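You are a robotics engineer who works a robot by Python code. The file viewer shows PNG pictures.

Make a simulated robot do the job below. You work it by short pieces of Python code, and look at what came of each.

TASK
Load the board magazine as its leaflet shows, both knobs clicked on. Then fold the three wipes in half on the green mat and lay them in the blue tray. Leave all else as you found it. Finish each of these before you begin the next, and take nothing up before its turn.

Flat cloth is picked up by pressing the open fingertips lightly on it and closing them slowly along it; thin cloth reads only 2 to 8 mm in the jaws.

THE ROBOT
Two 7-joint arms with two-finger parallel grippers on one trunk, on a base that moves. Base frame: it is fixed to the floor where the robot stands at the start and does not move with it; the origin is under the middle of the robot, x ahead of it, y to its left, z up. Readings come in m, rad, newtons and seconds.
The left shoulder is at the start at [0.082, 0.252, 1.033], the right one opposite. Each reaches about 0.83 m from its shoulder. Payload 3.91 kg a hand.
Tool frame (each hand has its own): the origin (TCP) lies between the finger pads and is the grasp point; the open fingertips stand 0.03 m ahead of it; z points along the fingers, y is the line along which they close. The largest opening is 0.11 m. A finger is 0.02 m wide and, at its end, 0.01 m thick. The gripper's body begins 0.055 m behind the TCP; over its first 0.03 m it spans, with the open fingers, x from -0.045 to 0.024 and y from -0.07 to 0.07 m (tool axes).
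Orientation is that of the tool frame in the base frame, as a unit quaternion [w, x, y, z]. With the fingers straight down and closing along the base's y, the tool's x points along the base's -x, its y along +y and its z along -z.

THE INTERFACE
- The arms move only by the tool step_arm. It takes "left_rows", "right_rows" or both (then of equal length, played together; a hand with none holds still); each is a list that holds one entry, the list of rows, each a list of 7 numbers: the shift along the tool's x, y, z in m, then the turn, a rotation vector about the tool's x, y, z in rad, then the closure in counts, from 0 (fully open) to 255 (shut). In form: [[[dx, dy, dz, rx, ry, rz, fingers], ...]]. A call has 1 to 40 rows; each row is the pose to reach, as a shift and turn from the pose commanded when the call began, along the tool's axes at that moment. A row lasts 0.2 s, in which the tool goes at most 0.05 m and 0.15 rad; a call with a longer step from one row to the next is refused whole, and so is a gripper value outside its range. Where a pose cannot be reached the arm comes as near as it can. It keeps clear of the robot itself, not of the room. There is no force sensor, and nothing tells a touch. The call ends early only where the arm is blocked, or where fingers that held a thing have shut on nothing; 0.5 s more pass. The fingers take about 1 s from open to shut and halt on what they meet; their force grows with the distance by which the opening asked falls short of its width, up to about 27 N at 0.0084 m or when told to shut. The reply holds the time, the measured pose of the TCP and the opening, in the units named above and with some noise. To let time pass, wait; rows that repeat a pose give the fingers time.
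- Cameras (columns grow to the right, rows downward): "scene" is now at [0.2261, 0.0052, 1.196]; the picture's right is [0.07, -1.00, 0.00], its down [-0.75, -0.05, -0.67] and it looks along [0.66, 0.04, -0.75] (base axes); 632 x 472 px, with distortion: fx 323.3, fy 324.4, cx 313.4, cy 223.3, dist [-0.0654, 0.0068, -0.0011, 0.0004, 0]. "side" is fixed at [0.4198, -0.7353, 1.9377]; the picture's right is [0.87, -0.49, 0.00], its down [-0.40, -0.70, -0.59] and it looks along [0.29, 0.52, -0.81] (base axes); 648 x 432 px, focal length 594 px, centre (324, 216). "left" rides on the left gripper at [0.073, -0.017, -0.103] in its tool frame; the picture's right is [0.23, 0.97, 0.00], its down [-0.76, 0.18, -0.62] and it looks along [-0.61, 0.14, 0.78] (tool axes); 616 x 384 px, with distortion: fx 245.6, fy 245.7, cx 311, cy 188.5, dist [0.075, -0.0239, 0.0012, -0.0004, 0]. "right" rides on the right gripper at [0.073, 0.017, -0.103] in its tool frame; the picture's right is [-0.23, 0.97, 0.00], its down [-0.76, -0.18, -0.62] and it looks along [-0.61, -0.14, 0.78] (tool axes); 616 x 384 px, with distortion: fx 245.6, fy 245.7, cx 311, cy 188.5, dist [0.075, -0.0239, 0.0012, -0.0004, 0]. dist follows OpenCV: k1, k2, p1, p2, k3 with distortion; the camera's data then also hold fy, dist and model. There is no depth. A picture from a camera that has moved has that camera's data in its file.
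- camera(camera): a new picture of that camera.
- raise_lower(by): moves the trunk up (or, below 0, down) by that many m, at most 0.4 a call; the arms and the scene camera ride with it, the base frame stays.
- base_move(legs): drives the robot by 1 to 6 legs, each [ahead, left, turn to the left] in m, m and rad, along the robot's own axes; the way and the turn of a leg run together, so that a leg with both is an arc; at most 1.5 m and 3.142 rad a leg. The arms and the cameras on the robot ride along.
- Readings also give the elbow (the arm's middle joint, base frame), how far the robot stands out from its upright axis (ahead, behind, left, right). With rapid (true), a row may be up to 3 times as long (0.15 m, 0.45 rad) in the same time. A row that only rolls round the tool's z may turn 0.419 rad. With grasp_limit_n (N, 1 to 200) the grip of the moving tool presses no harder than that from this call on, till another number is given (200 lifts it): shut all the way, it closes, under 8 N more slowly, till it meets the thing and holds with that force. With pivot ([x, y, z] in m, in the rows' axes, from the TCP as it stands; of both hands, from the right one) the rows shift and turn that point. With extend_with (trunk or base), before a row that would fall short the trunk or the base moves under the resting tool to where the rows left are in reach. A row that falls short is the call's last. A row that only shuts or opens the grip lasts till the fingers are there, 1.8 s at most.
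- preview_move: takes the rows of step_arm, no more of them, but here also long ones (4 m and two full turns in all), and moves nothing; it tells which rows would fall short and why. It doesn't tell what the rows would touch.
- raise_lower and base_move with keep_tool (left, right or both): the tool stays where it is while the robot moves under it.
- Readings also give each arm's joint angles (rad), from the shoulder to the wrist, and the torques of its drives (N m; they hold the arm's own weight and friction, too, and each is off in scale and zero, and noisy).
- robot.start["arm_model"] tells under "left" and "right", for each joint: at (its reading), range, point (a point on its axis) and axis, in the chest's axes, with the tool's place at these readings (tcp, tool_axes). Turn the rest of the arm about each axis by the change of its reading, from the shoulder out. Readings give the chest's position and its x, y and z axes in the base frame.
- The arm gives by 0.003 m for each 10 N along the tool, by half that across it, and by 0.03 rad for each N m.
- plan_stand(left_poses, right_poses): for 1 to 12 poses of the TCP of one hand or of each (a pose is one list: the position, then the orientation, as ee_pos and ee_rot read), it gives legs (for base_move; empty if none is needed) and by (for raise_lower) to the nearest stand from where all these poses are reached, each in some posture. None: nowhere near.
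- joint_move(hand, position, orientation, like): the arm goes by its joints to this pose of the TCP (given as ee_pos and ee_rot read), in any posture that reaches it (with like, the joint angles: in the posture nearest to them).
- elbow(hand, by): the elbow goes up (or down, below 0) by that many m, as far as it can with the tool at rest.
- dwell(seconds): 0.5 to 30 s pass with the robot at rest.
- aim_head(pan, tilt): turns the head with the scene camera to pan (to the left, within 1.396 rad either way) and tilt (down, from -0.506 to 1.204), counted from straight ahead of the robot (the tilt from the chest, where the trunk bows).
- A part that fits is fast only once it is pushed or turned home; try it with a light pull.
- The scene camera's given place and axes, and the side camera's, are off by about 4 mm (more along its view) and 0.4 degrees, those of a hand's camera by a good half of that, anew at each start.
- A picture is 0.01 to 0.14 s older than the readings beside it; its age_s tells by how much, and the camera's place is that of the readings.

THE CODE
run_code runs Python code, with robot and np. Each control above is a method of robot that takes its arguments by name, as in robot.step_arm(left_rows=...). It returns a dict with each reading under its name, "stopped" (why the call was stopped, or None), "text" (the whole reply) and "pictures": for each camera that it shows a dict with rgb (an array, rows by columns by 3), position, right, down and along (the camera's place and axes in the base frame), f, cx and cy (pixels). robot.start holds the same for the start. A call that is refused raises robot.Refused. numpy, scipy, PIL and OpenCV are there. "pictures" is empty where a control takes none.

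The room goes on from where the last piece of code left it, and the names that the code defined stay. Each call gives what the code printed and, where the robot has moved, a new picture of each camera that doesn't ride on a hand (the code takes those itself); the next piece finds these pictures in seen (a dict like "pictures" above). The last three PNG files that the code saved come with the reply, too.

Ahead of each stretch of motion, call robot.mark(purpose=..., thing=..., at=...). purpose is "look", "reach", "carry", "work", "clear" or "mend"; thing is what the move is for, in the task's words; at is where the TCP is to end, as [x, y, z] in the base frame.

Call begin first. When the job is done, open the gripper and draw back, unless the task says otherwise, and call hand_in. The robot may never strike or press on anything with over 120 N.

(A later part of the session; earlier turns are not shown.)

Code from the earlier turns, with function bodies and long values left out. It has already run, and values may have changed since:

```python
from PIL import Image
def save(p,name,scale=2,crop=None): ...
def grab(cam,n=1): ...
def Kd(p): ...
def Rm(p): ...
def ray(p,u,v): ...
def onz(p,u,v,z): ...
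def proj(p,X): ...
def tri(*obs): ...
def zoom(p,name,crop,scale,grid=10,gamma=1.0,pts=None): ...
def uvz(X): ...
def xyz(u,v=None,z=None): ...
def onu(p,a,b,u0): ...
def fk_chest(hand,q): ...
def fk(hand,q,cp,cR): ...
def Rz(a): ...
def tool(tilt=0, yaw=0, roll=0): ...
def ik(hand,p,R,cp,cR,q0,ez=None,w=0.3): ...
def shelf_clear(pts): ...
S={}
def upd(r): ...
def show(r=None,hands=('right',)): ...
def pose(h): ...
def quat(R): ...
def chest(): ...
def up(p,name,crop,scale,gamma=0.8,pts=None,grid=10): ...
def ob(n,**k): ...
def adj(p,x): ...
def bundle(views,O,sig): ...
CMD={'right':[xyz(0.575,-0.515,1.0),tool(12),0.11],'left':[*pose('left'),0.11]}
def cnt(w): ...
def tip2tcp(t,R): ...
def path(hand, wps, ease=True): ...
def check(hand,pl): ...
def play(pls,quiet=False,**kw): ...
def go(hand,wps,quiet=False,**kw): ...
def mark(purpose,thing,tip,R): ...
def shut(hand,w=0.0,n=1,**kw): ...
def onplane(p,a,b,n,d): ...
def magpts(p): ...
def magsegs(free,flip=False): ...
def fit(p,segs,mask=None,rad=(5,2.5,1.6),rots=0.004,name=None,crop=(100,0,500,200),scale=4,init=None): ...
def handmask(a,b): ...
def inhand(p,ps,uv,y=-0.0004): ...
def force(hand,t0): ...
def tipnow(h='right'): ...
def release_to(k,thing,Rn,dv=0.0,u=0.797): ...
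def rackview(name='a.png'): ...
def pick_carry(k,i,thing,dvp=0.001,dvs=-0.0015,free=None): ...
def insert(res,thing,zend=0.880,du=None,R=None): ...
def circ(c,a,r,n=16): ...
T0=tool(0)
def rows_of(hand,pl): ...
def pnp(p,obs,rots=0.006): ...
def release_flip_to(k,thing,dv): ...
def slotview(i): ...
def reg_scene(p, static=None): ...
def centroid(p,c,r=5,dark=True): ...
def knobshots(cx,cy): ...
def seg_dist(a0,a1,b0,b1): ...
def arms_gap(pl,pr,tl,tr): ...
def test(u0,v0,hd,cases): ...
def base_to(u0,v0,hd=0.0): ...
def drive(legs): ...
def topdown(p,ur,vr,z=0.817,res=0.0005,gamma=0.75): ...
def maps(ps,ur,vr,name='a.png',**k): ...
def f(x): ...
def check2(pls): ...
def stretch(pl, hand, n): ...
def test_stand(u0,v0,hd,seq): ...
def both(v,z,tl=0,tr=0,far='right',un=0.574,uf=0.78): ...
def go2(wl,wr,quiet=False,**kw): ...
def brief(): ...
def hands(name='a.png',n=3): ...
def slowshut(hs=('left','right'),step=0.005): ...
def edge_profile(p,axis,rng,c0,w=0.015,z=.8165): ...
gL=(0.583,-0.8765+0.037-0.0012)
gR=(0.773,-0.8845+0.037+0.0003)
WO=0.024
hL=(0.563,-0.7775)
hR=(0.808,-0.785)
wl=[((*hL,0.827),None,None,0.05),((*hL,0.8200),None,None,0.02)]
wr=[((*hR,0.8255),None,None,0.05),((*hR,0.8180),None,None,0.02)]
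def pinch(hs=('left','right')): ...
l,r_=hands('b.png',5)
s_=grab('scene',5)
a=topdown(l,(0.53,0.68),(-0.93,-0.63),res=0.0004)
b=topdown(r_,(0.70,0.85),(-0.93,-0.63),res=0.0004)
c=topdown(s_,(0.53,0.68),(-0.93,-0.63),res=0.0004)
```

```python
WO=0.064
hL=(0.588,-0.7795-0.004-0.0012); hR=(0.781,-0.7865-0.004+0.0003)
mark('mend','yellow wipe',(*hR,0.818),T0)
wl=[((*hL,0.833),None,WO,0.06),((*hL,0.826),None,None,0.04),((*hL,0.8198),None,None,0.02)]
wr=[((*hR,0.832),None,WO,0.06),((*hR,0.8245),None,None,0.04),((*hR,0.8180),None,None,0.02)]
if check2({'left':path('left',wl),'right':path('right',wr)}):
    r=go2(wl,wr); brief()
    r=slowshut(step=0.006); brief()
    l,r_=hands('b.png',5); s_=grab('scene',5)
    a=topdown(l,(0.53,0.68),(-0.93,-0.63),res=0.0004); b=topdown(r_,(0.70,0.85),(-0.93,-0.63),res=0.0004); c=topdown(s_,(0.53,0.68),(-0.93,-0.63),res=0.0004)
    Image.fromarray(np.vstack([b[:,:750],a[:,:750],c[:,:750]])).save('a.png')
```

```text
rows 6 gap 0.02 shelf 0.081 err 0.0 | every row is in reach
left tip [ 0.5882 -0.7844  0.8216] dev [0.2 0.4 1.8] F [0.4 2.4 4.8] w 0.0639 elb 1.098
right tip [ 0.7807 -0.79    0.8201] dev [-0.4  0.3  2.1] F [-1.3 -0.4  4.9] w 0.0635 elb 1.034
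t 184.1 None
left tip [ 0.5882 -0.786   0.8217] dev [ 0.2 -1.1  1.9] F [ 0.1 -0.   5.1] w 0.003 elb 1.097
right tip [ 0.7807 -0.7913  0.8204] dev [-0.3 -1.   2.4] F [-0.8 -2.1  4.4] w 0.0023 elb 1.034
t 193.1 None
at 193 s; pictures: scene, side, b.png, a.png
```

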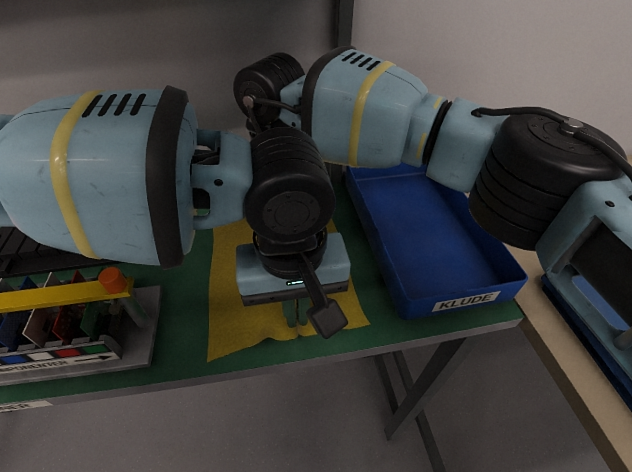

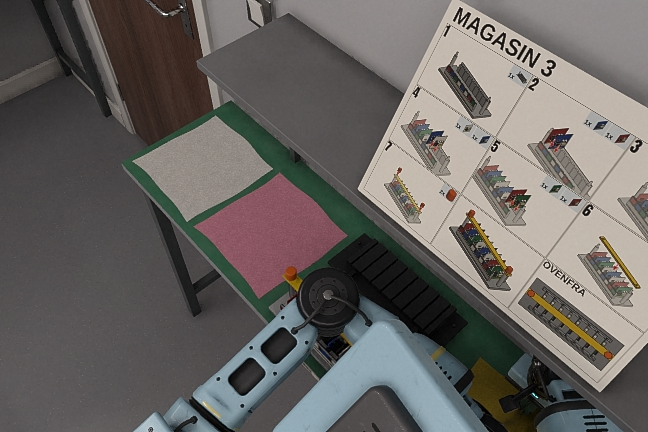

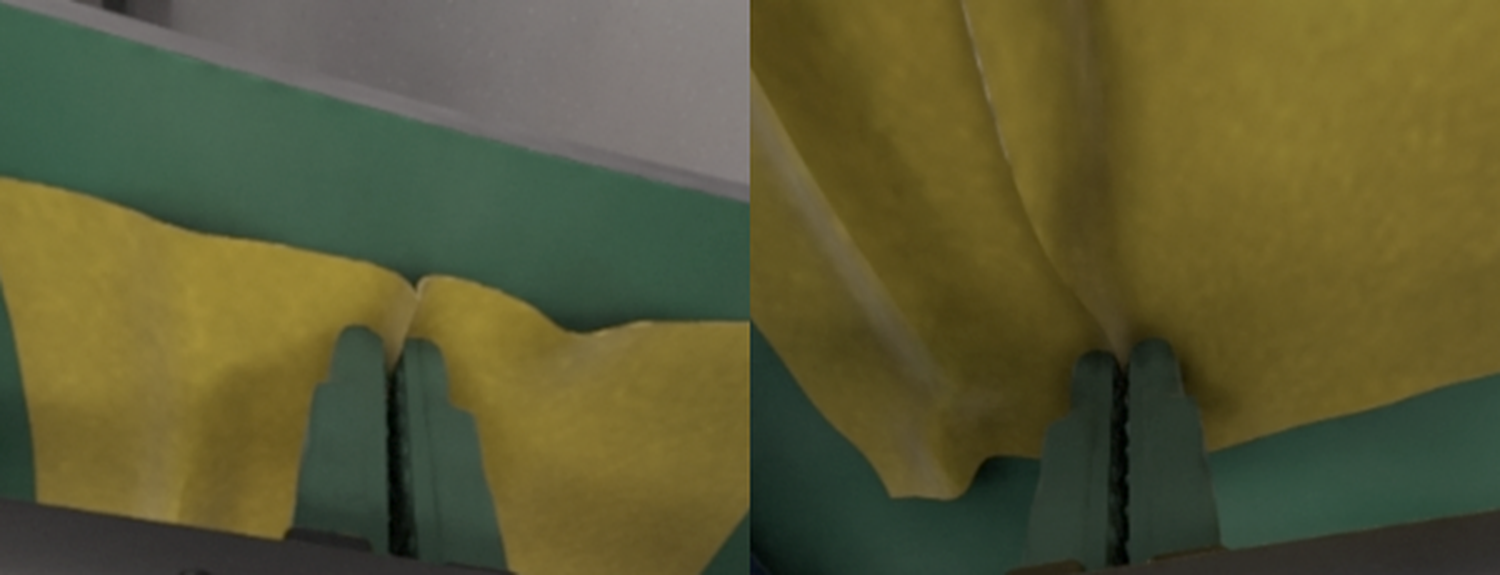

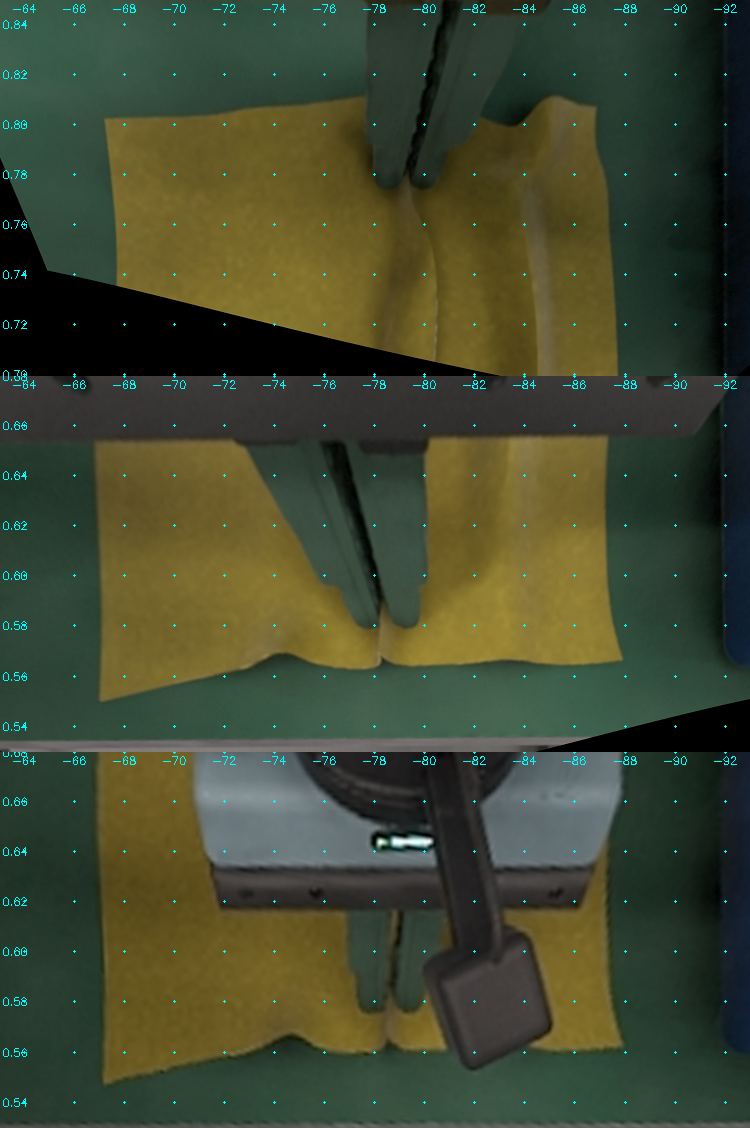

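```python
import inspect
brief()
sc=grab('scene',3); sd=grab('side',3)
l,r=hands('a.png')
Image.fromarray(np.hstack([np.array(Image.fromarray(sc['rgb']).resize((948,708),Image.LANCZOS)),np.array(Image.fromarray(sd['rgb']).resize((1062,708),Image.LANCZOS))])).save('b.png')
Image.fromarray(np.hstack([l['rgb'],r['rgb']])).save('c.png')
print(S['text'][:1500] if 'text' in S else S.keys())
```

```text
left tip [ 0.5882 -0.786   0.8217] dev [ 0.2 -1.1  1.9] F [ 0.1 -0.   5.1] w 0.003 elb 1.097
right tip [ 0.7807 -0.7913  0.8204] dev [-0.3 -1.   2.4] F [-0.8 -2.1  4.4] w 0.0023 elb 1.034
t 193.1 None
dict_keys(['stopped', 'clock', 'left_ee_pos', 'left_ee_rot', 'left_grip_width', 'left_joint angles', 'left_joint torques', 'left_elbow', 'right_ee_pos', 'right_ee_rot', 'right_grip_width', 'right_joint angles', 'right_joint torques', 'right_elbow', 'trunk travel left (down, up)', 'robot x, y, heading', 'stands out', 'chest position', 'chest axes', 'head pan, tilt', "right joints allow a turn about the tool's z of", "left joints allow a turn about the tool's z of"])
at 193 s; pictures: a.png, c.png
```

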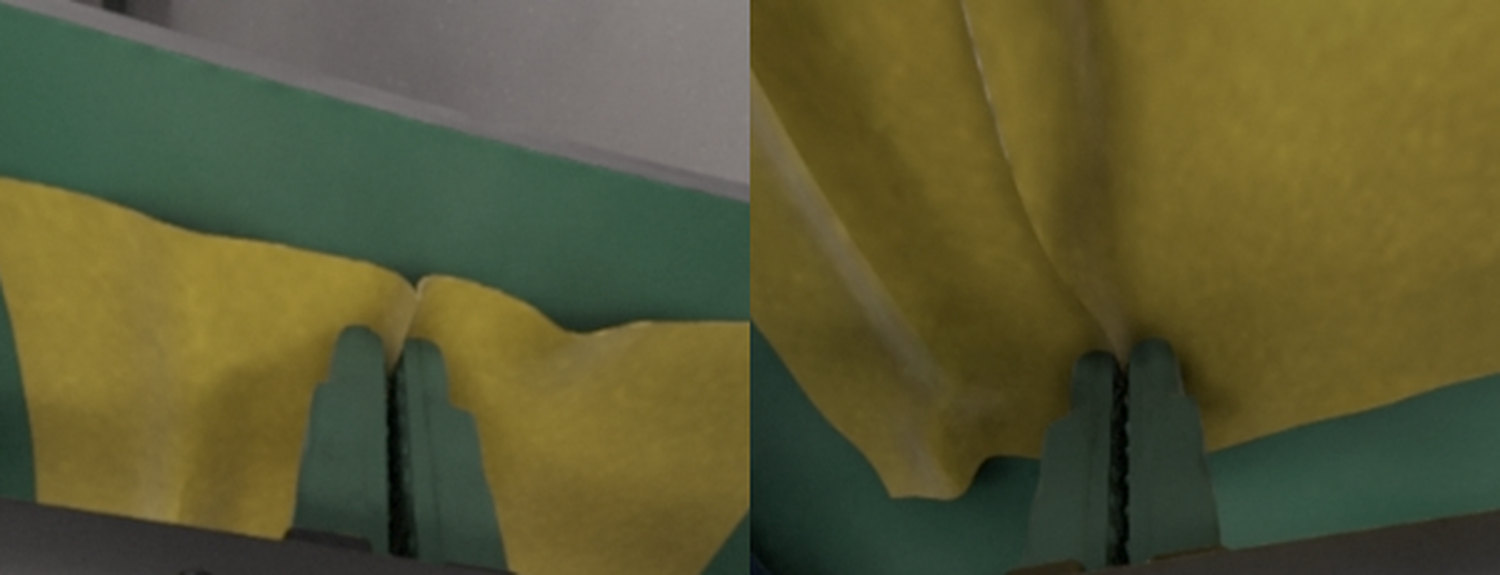

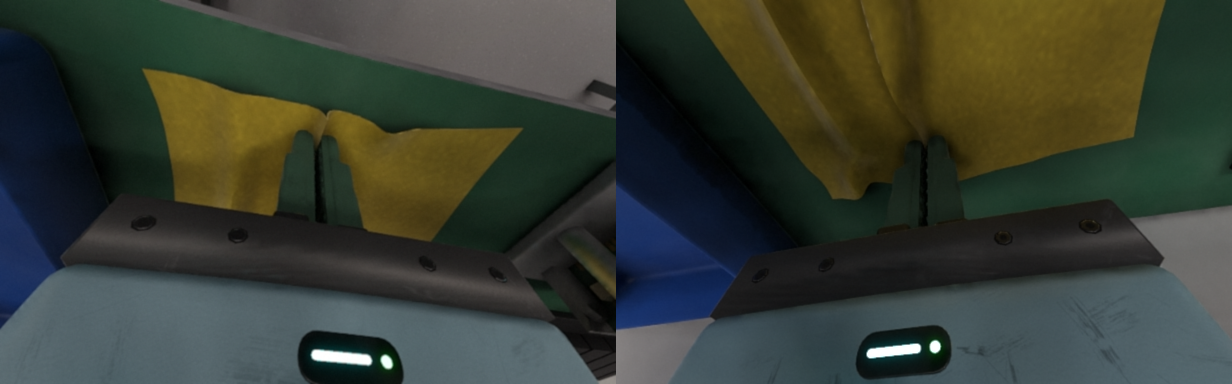

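```python
Image.fromarray(sc['rgb']).resize((1264,944),Image.LANCZOS).save('a.png')
Image.fromarray(sd['rgb']).resize((1296,864),Image.LANCZOS).save('b.png')
for k in S: print(k,S[k])
```

```text
stopped None
clock 193.1
left_ee_pos [0.7469, -0.6369, 0.8517]
left_ee_rot [0.0, -0.112, 0.994, -0.003]
left_grip_width 0.003
left_joint angles [2.372, 0.157, -1.773, 1.754, 1.749, -1.365, 1.564]
left_joint torques [19.6, 0.8, 3.27, -0.43, 0.14, -0.55, 0.08]
left_elbow [0.6491, -0.348, 1.097]
right_ee_pos [0.9359, -0.5997, 0.8504]
right_ee_rot [-0.001, -0.113, 0.994, -0.001]
right_grip_width 0.0023
right_joint angles [2.161, 0.082, -1.543, 0.96, -1.588, 1.595, -2.272]
right_joint torques [17.74, -0.9, 6.18, 0.62, 0.14, -0.47, 0.07]
right_elbow [0.769, -0.858, 1.0338]
trunk travel left (down, up) [-0.294, 0.221]
robot x, y, heading [0.3122, -0.7033, 0.22]
stands out [0.69, 0.32, 0.33, 0.32]
chest position [0.3724, -0.6913, 1.0449]
chest axes [[0.8107, 0.1798, -0.5572], [-0.2163, 0.9763, 0.0004], [0.5441, 0.1203, 0.8304]]
head pan, tilt [-0.169, 0.78]
right joints allow a turn about the tool's z of [5.236, -0.698]
left joints allow a turn about the tool's z of [4.538, -1.745]
at 193 s; pictures: a.png, b.png
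```

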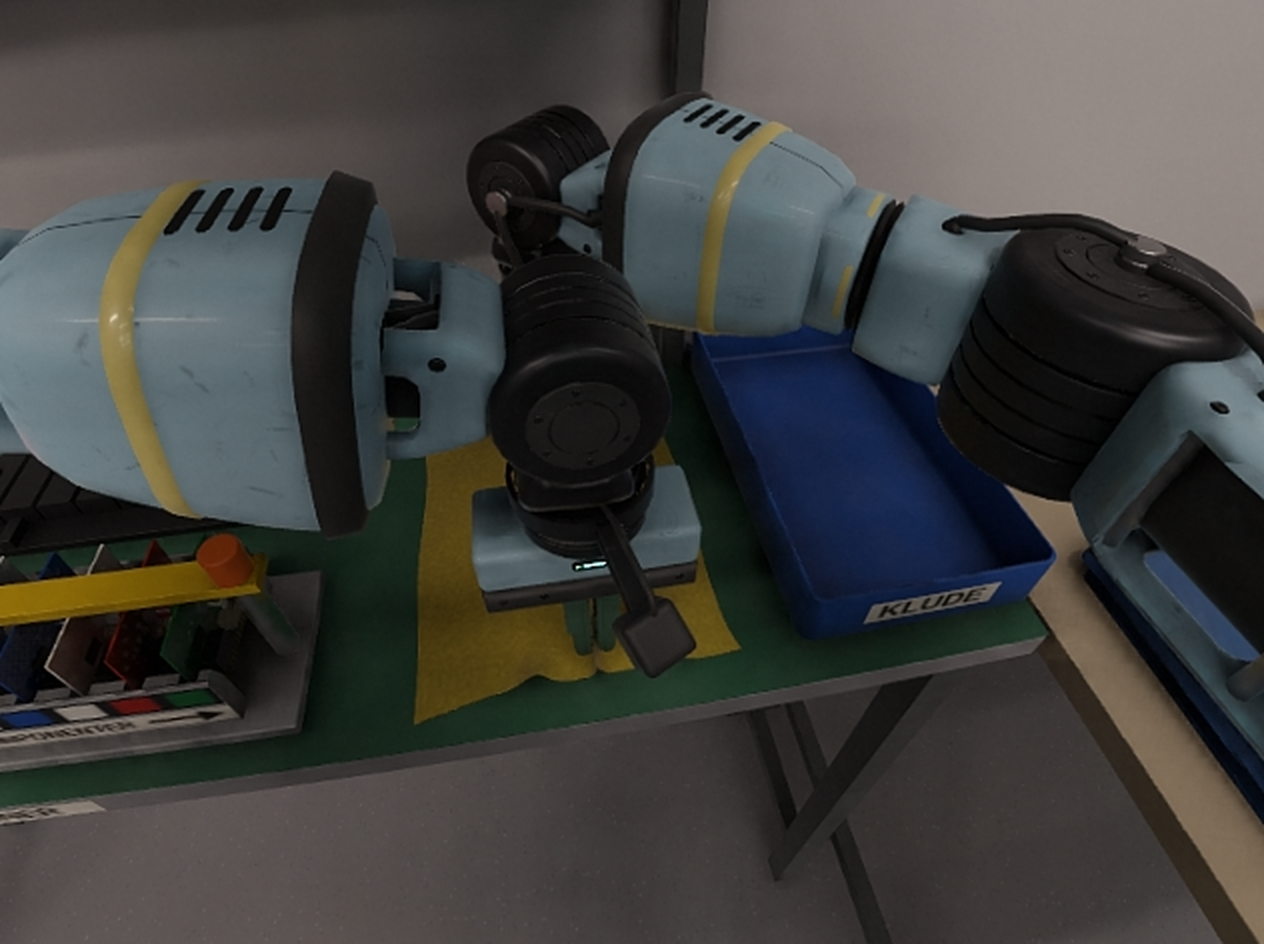

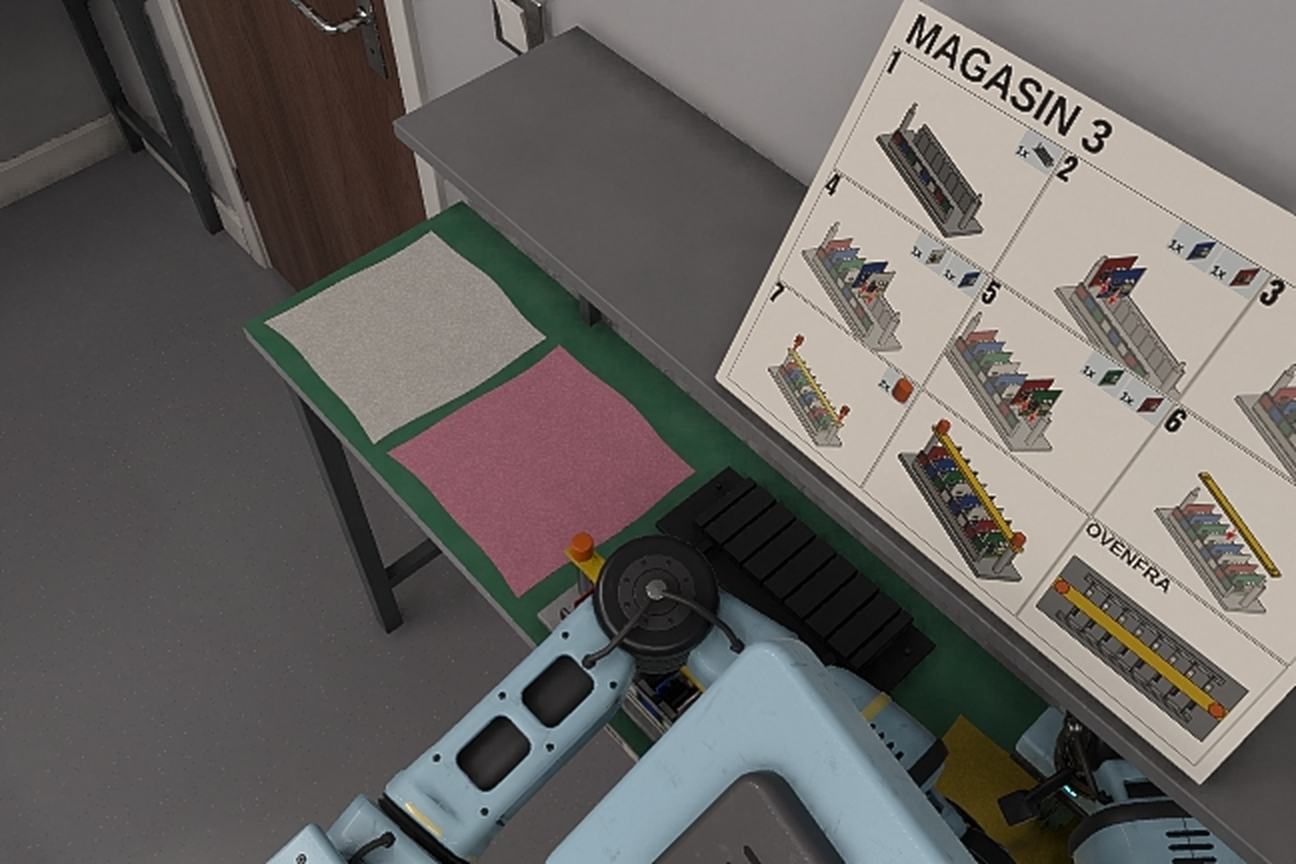

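```python
RL1=tool(8,0,0); RR1=tool(8,0,24)
wl=[((0.588,-0.785,0.84),None,None,0.06),((0.588,-0.765,0.925),tool(6,0,0),None,0.08),((0.588,-0.70,0.947),RL1,None,0.09)]
wr=[((0.781,-0.790,0.8385),None,None,0.06),((0.781,-0.768,0.9235),tool(6,0,18),None,0.08),((0.781,-0.70,0.9455),RR1,None,0.09)]
a=path('left',wl); b=path('right',wr); print(len(a),len(b))
check2({'left':a,'right':b})
wl2=wl+[((0.588,-0.72,0.925),None,None,0.08),((0.588,-0.835,0.828),tool(0,0,12),None,0.08)]
wr2=wr+[((0.781,-0.72,0.9235),None,None,0.08),((0.781,-0.835,0.8265),tool(4,0,15),None,0.08)]
a2=path('left',wl2); b2=path('right',wr2); print(len(a2),len(b2))
check2({'left':a2,'right':b2})
```

```text
12 12
rows 12 gap 0.019 shelf 0.024 err 0.0 | every row is in reach
24 24
rows 24 gap 0.013 shelf 0.027 err 0.0 | every row is in reach
at 193 s; pictures: scene, side
```

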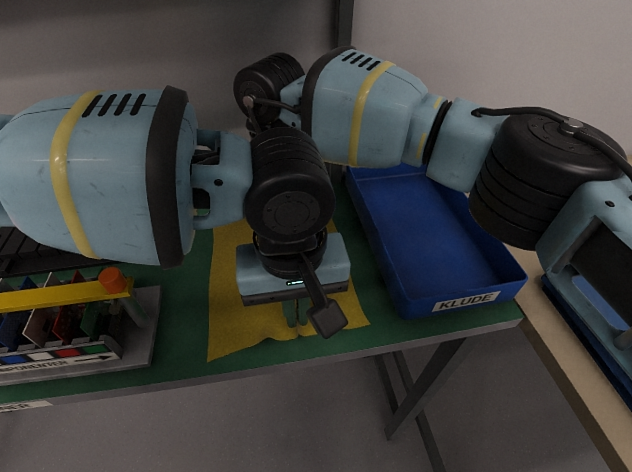

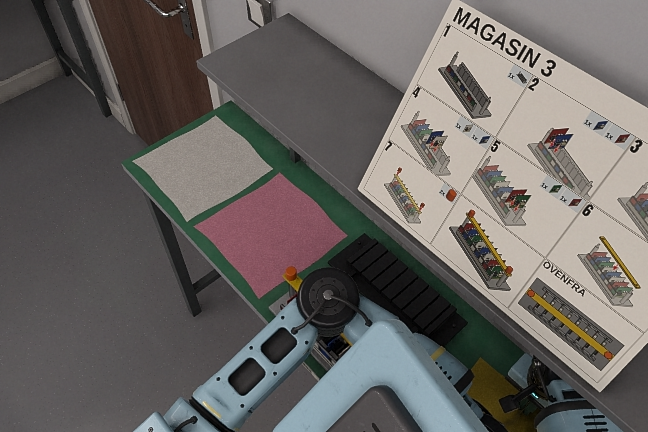

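```python
mark('work','yellow wipe',(0.588,-0.70,0.947),RL1)
r=play({'left':a,'right':b},quiet=True); brief()
sc=grab('scene',3); l=grab('left',3); r_=grab('right',3)
Image.fromarray(sc['rgb']).resize((1264,944),Image.LANCZOS).save('a.png')
Image.fromarray(np.hstack([l['rgb'],r_['rgb']])).save('c.png')
```

```text
left tip [ 0.5883 -0.6992  0.9474] dev [0.4 0.9 0.4] F [-5.2  5.2  6.4] w 0.0021 elb 1.166
right tip [ 0.7803 -0.6993  0.9457] dev [-0.7  0.7  0.2] F [-0.2  0.2  0.5] w 0.0023 elb 1.065
t 196.0 None
at 198 s; pictures: scene, side, a.png, c.png
```

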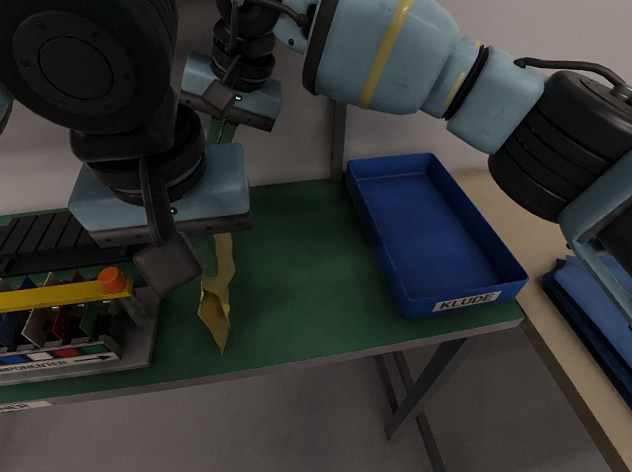

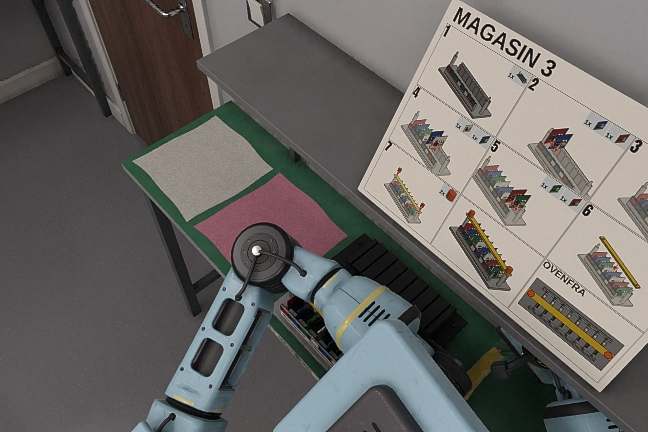

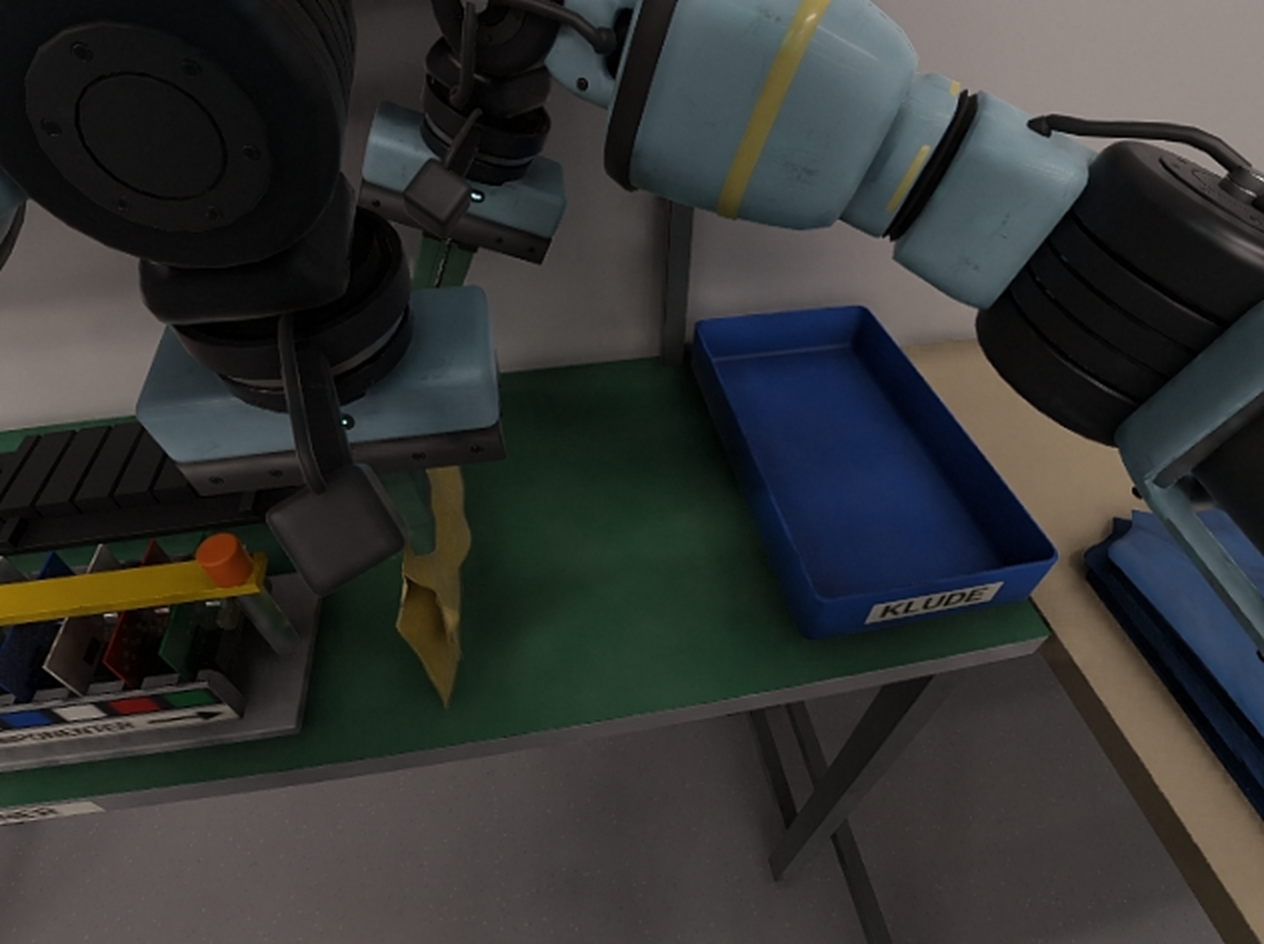

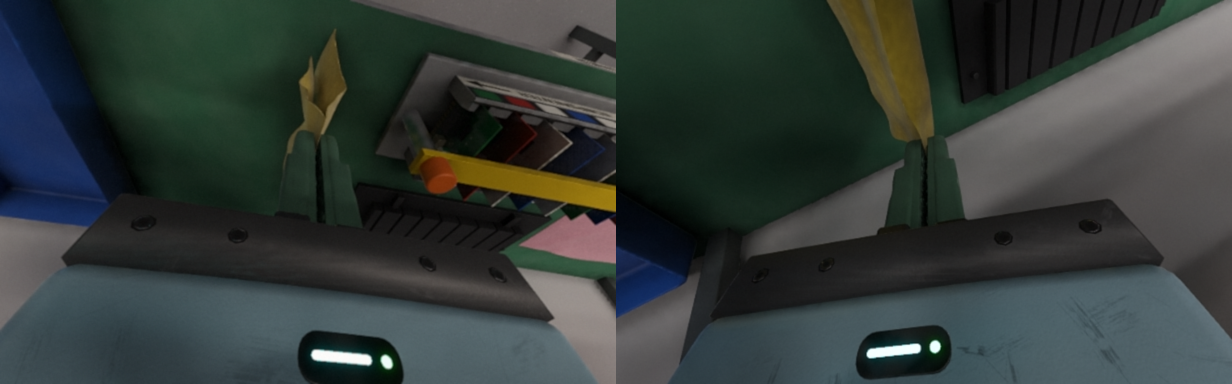

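```python
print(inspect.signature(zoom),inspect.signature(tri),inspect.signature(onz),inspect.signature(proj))
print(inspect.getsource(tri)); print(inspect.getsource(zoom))
zoom(sc,'a.png',(170,250,270,370),7,10,0.7)
zoom(l,'b.png',(270,10,370,170),6,10,0.7)
```

```text
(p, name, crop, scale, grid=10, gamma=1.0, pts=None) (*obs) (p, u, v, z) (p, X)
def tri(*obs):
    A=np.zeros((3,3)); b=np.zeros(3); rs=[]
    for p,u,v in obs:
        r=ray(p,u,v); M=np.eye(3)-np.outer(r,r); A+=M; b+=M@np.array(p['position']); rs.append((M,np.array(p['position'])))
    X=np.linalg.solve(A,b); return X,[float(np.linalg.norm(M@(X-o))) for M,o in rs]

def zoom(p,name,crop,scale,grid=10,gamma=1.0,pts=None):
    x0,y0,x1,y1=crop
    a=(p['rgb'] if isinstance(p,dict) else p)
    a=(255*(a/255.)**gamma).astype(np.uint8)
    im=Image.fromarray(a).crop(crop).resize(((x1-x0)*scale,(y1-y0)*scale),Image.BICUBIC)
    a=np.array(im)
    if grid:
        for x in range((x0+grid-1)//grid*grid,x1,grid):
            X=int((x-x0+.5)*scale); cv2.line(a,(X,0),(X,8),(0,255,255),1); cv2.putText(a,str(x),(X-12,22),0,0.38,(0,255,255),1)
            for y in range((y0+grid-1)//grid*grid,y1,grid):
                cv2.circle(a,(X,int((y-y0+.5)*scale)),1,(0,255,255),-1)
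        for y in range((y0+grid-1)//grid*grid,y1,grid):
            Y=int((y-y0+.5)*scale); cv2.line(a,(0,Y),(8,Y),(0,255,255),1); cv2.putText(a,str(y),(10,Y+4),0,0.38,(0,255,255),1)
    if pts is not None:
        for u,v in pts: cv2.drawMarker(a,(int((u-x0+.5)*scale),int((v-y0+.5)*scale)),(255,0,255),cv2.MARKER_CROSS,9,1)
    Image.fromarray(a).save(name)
at 198 s; pictures: a.png, b.png
```

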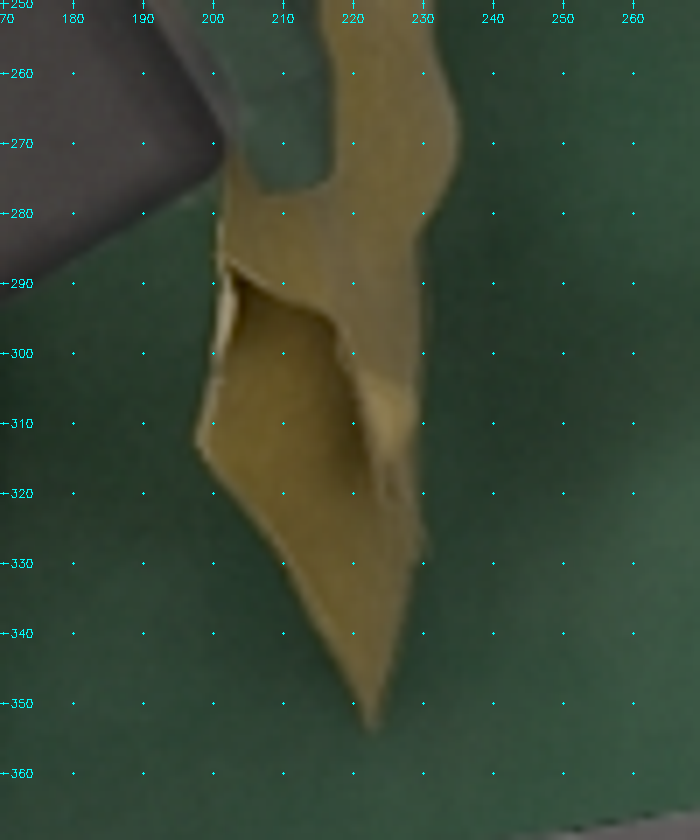

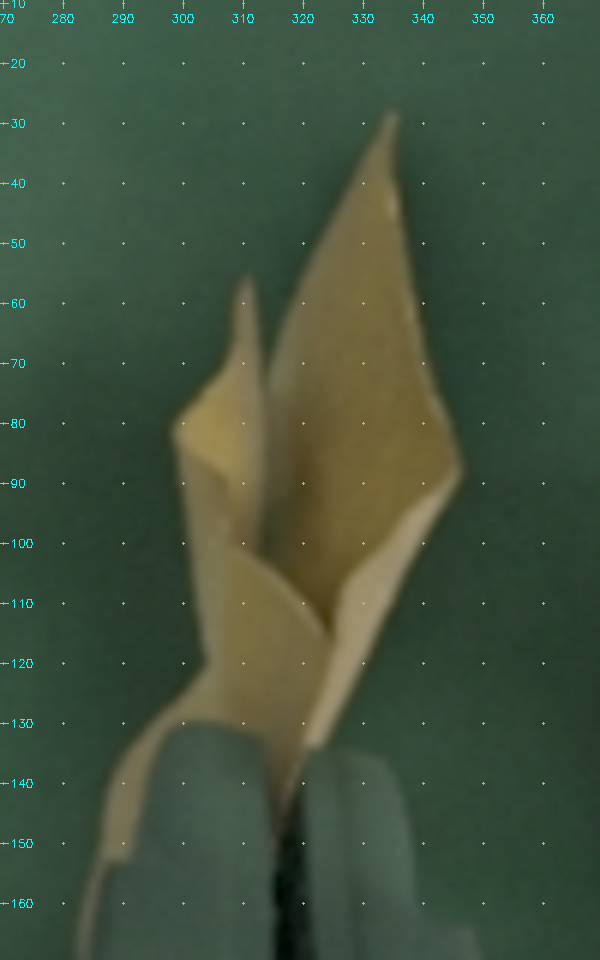

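```python
for n,o in {'Lcorner':((sc,222.7,354.5),(l,335,27.5)),'Rcorner':((sc,230.3,329.5),(l,310.7,55)),'bulge':((sc,197.5,313),(l,346.5,87.5)),'top':((sc,202,286),(l,325,117))}.items():
    X,e=tri(*o); print(n,uvz(X).round(4),np.round(e,4))
print(uvz(np.array(sc['position'])),uvz(np.array(l['position'])))
zoom(r_,'b.png',(190,0,350,160),6,10,0.7)
```

```text
Lcorner [ 0.5556 -0.6898  0.8131] [0.0002 0.0002]
Rcorner [ 0.5701 -0.7062  0.8463] [0.0013 0.0013]
bulge [ 0.5717 -0.6781  0.8884] [0.0007 0.0007]
top [ 0.5708 -0.695   0.9374] [0.0008 0.0008]
[ 0.37484465 -0.77068506  1.201     ] [ 0.49801957 -0.71707813  1.0688    ]
at 198 s; pictures: b.png
```

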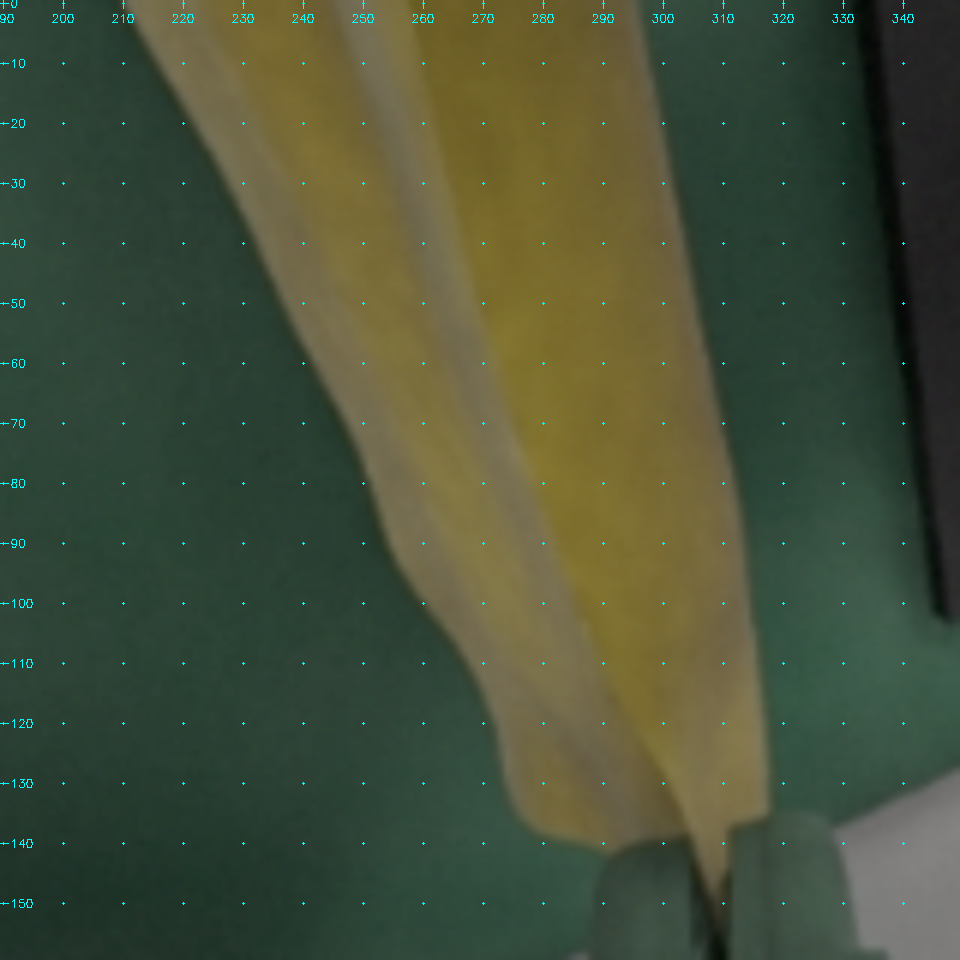

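```python
RL2=tool(0,0,12); RR2=tool(4,0,16)
wl2=[((0.588,-0.73,0.922),None,None,0.08),((0.588,-0.825,0.838),tool(1,0,10),None,0.08),((0.588,-0.84,0.829),RL2,None,0.05)]
wr2=[((0.781,-0.73,0.9205),None,None,0.08),((0.781,-0.825,0.8365),tool(4,0,17),None,0.08),((0.781,-0.84,0.8275),RR2,None,0.05)]
a2=path('left',wl2); b2=path('right',wr2); print(len(a2),len(b2))
if check2({'left':a2,'right':b2}):
    mark('work','yellow wipe',(0.588,-0.84,0.829),RL2)
    r=play({'left':a2,'right':b2},quiet=True); brief()
    sc=grab('scene',3); l=grab('left',3); r_=grab('right',3)
    Image.fromarray(sc['rgb']).resize((1264,944),Image.LANCZOS).save('a.png')
    Image.fromarray(np.hstack([l['rgb'],r_['rgb']])).save('c.png')
```

```text
13 13
rows 13 gap 0.014 shelf 0.033 err 0.0 | every row is in reach
left tip [ 0.5882 -0.8391  0.8291] dev [0.1 0.9 0.1] F [-1.   0.1  0.3] w 0.0021 elb 1.099
right tip [ 0.7813 -0.8397  0.8273] dev [ 0.2  0.4 -0.2] F [ 0.6 -1.3 -0.3] w 0.0023 elb 1.01
t 201.1 None
at 201 s; pictures: scene, side, a.png, c.png
```

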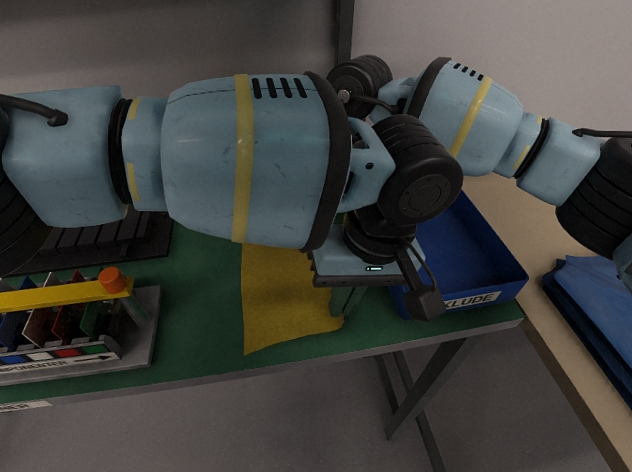

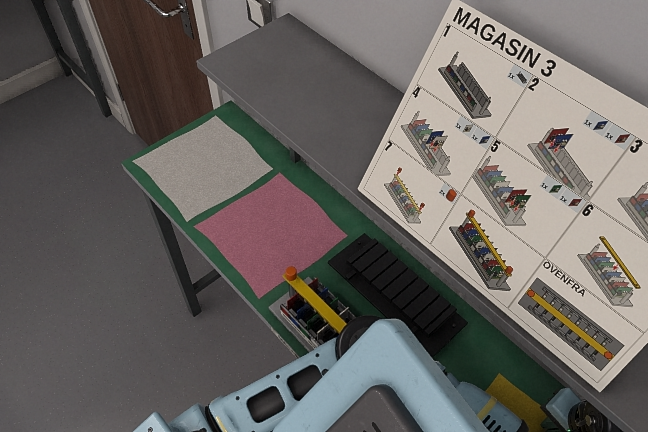

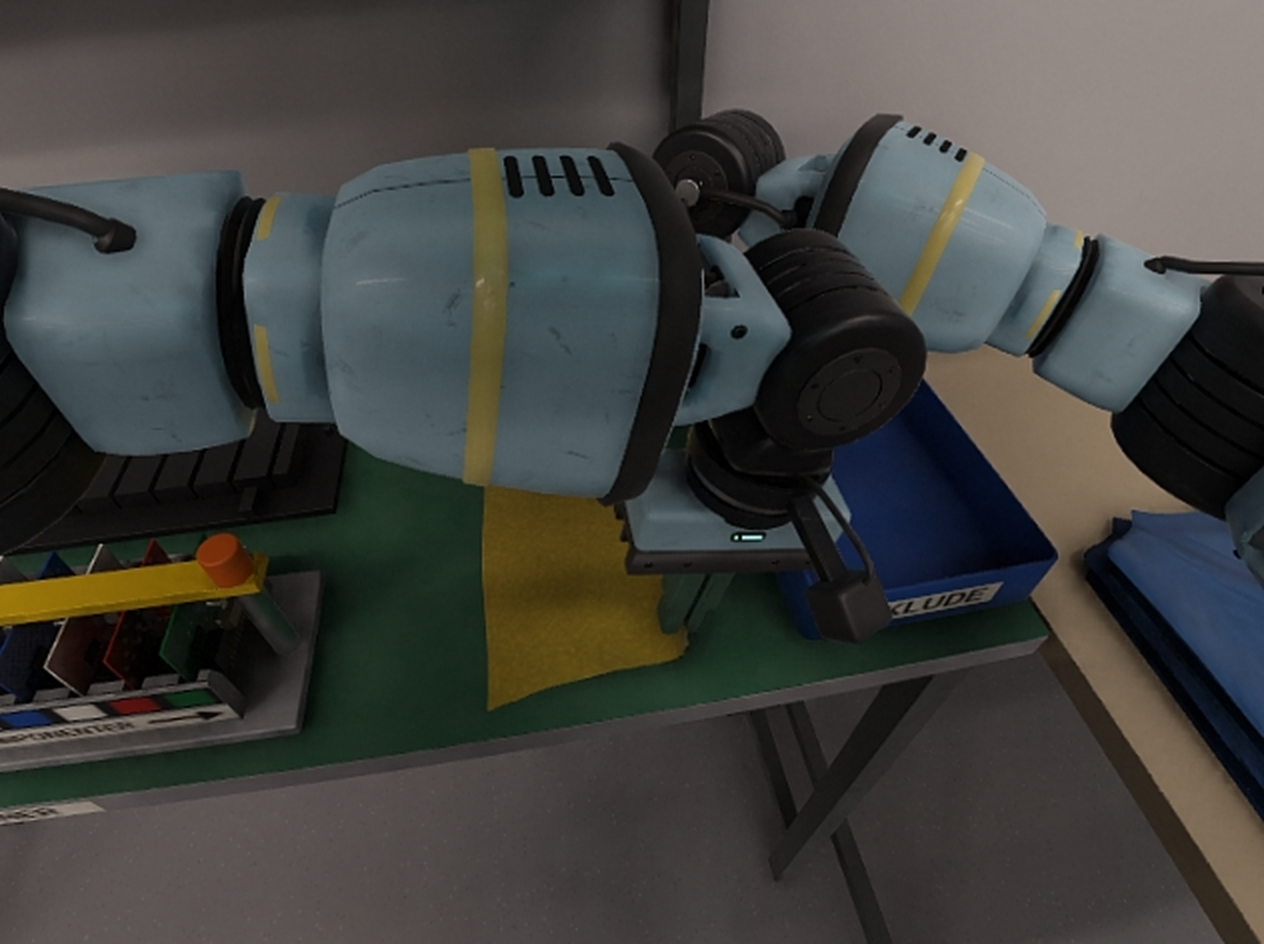

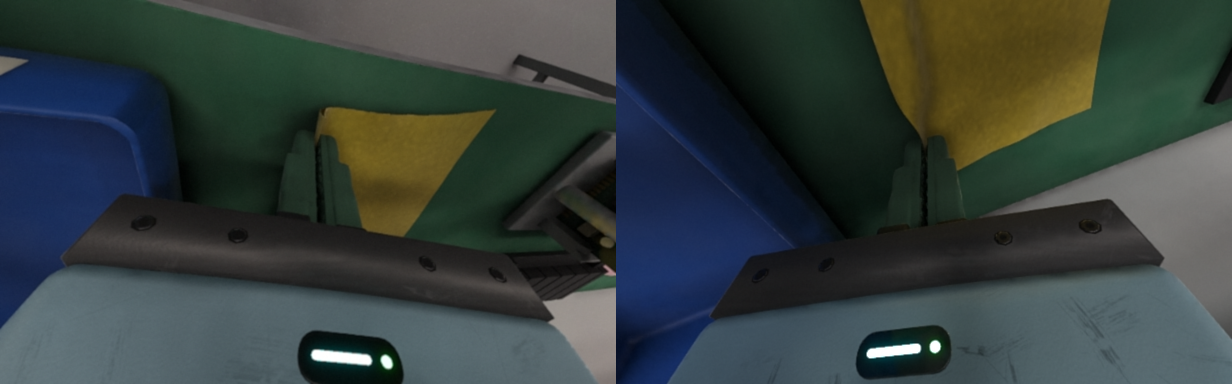

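```python
maps([sc,l,r_],(0.54,0.86),(-0.90,-0.68),'a.png',z=0.8175,res=0.0005,gamma=0.65)
```

```text
at 201 s; pictures: a.png
```

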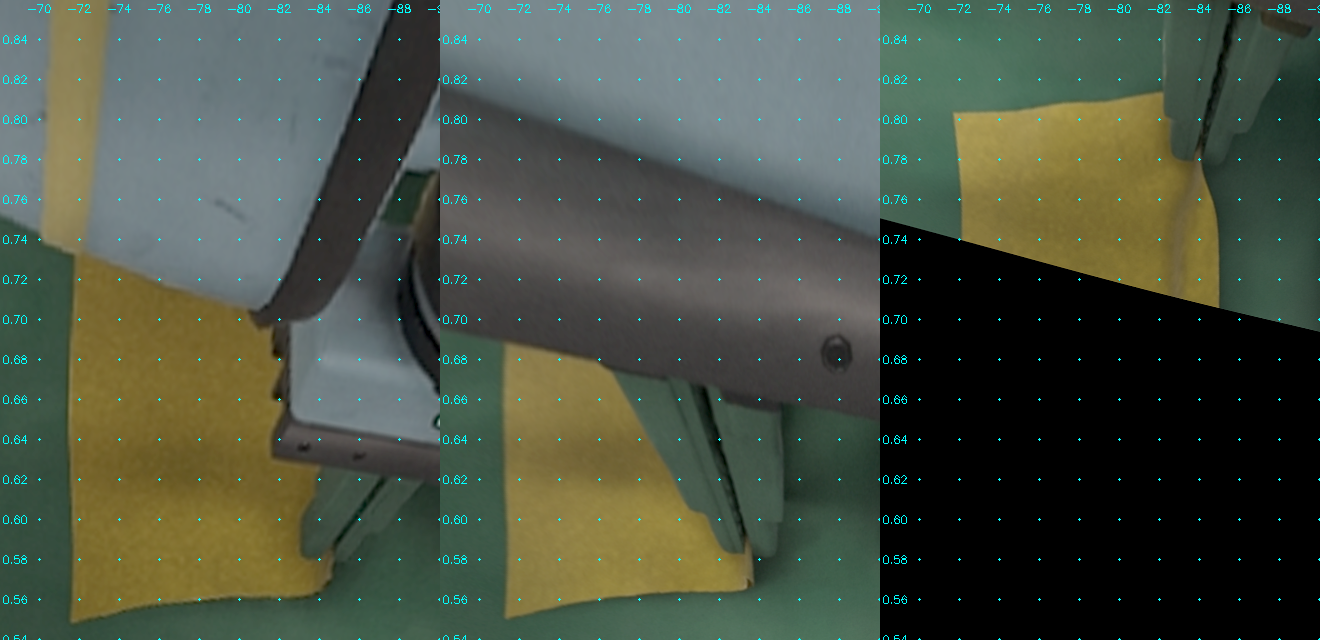

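```python
mark('work','yellow wipe',(0.588,-0.835,0.8225),T0)
go2([((0.588,-0.839,0.831),tool(0,0,6),0.03,0.05),((0.588,-0.835,0.829),T0,0.05,0.05),((0.588,-0.835,0.8225),None,None,0.02)],
    [((0.781,-0.839,0.8295),tool(2,0,8),0.03,0.05),((0.781,-0.835,0.8275),T0,0.05,0.05),((0.781,-0.835,0.821),None,None,0.02)])
brief()
sc=grab('scene',3); l=grab('left',3); r_=grab('right',3)
maps([sc,l,r_],(0.54,0.86),(-0.90,-0.68),'a.png',z=0.8175,res=0.0005,gamma=0.65)
hands('b.png');
```

```text
left tip [ 0.5887 -0.8345  0.8227] dev [0.7 0.5 0.2] F [-0.7  2.1  0.9] w 0.0499 elb 1.092
right tip [ 0.781  -0.835   0.8213] dev [-0.2  0.1  0.3] F [ 0.5  0.3 -0.2] w 0.0497 elb 1.03
t 202.7 None
at 203 s; pictures: scene, side, a.png, b.png
```

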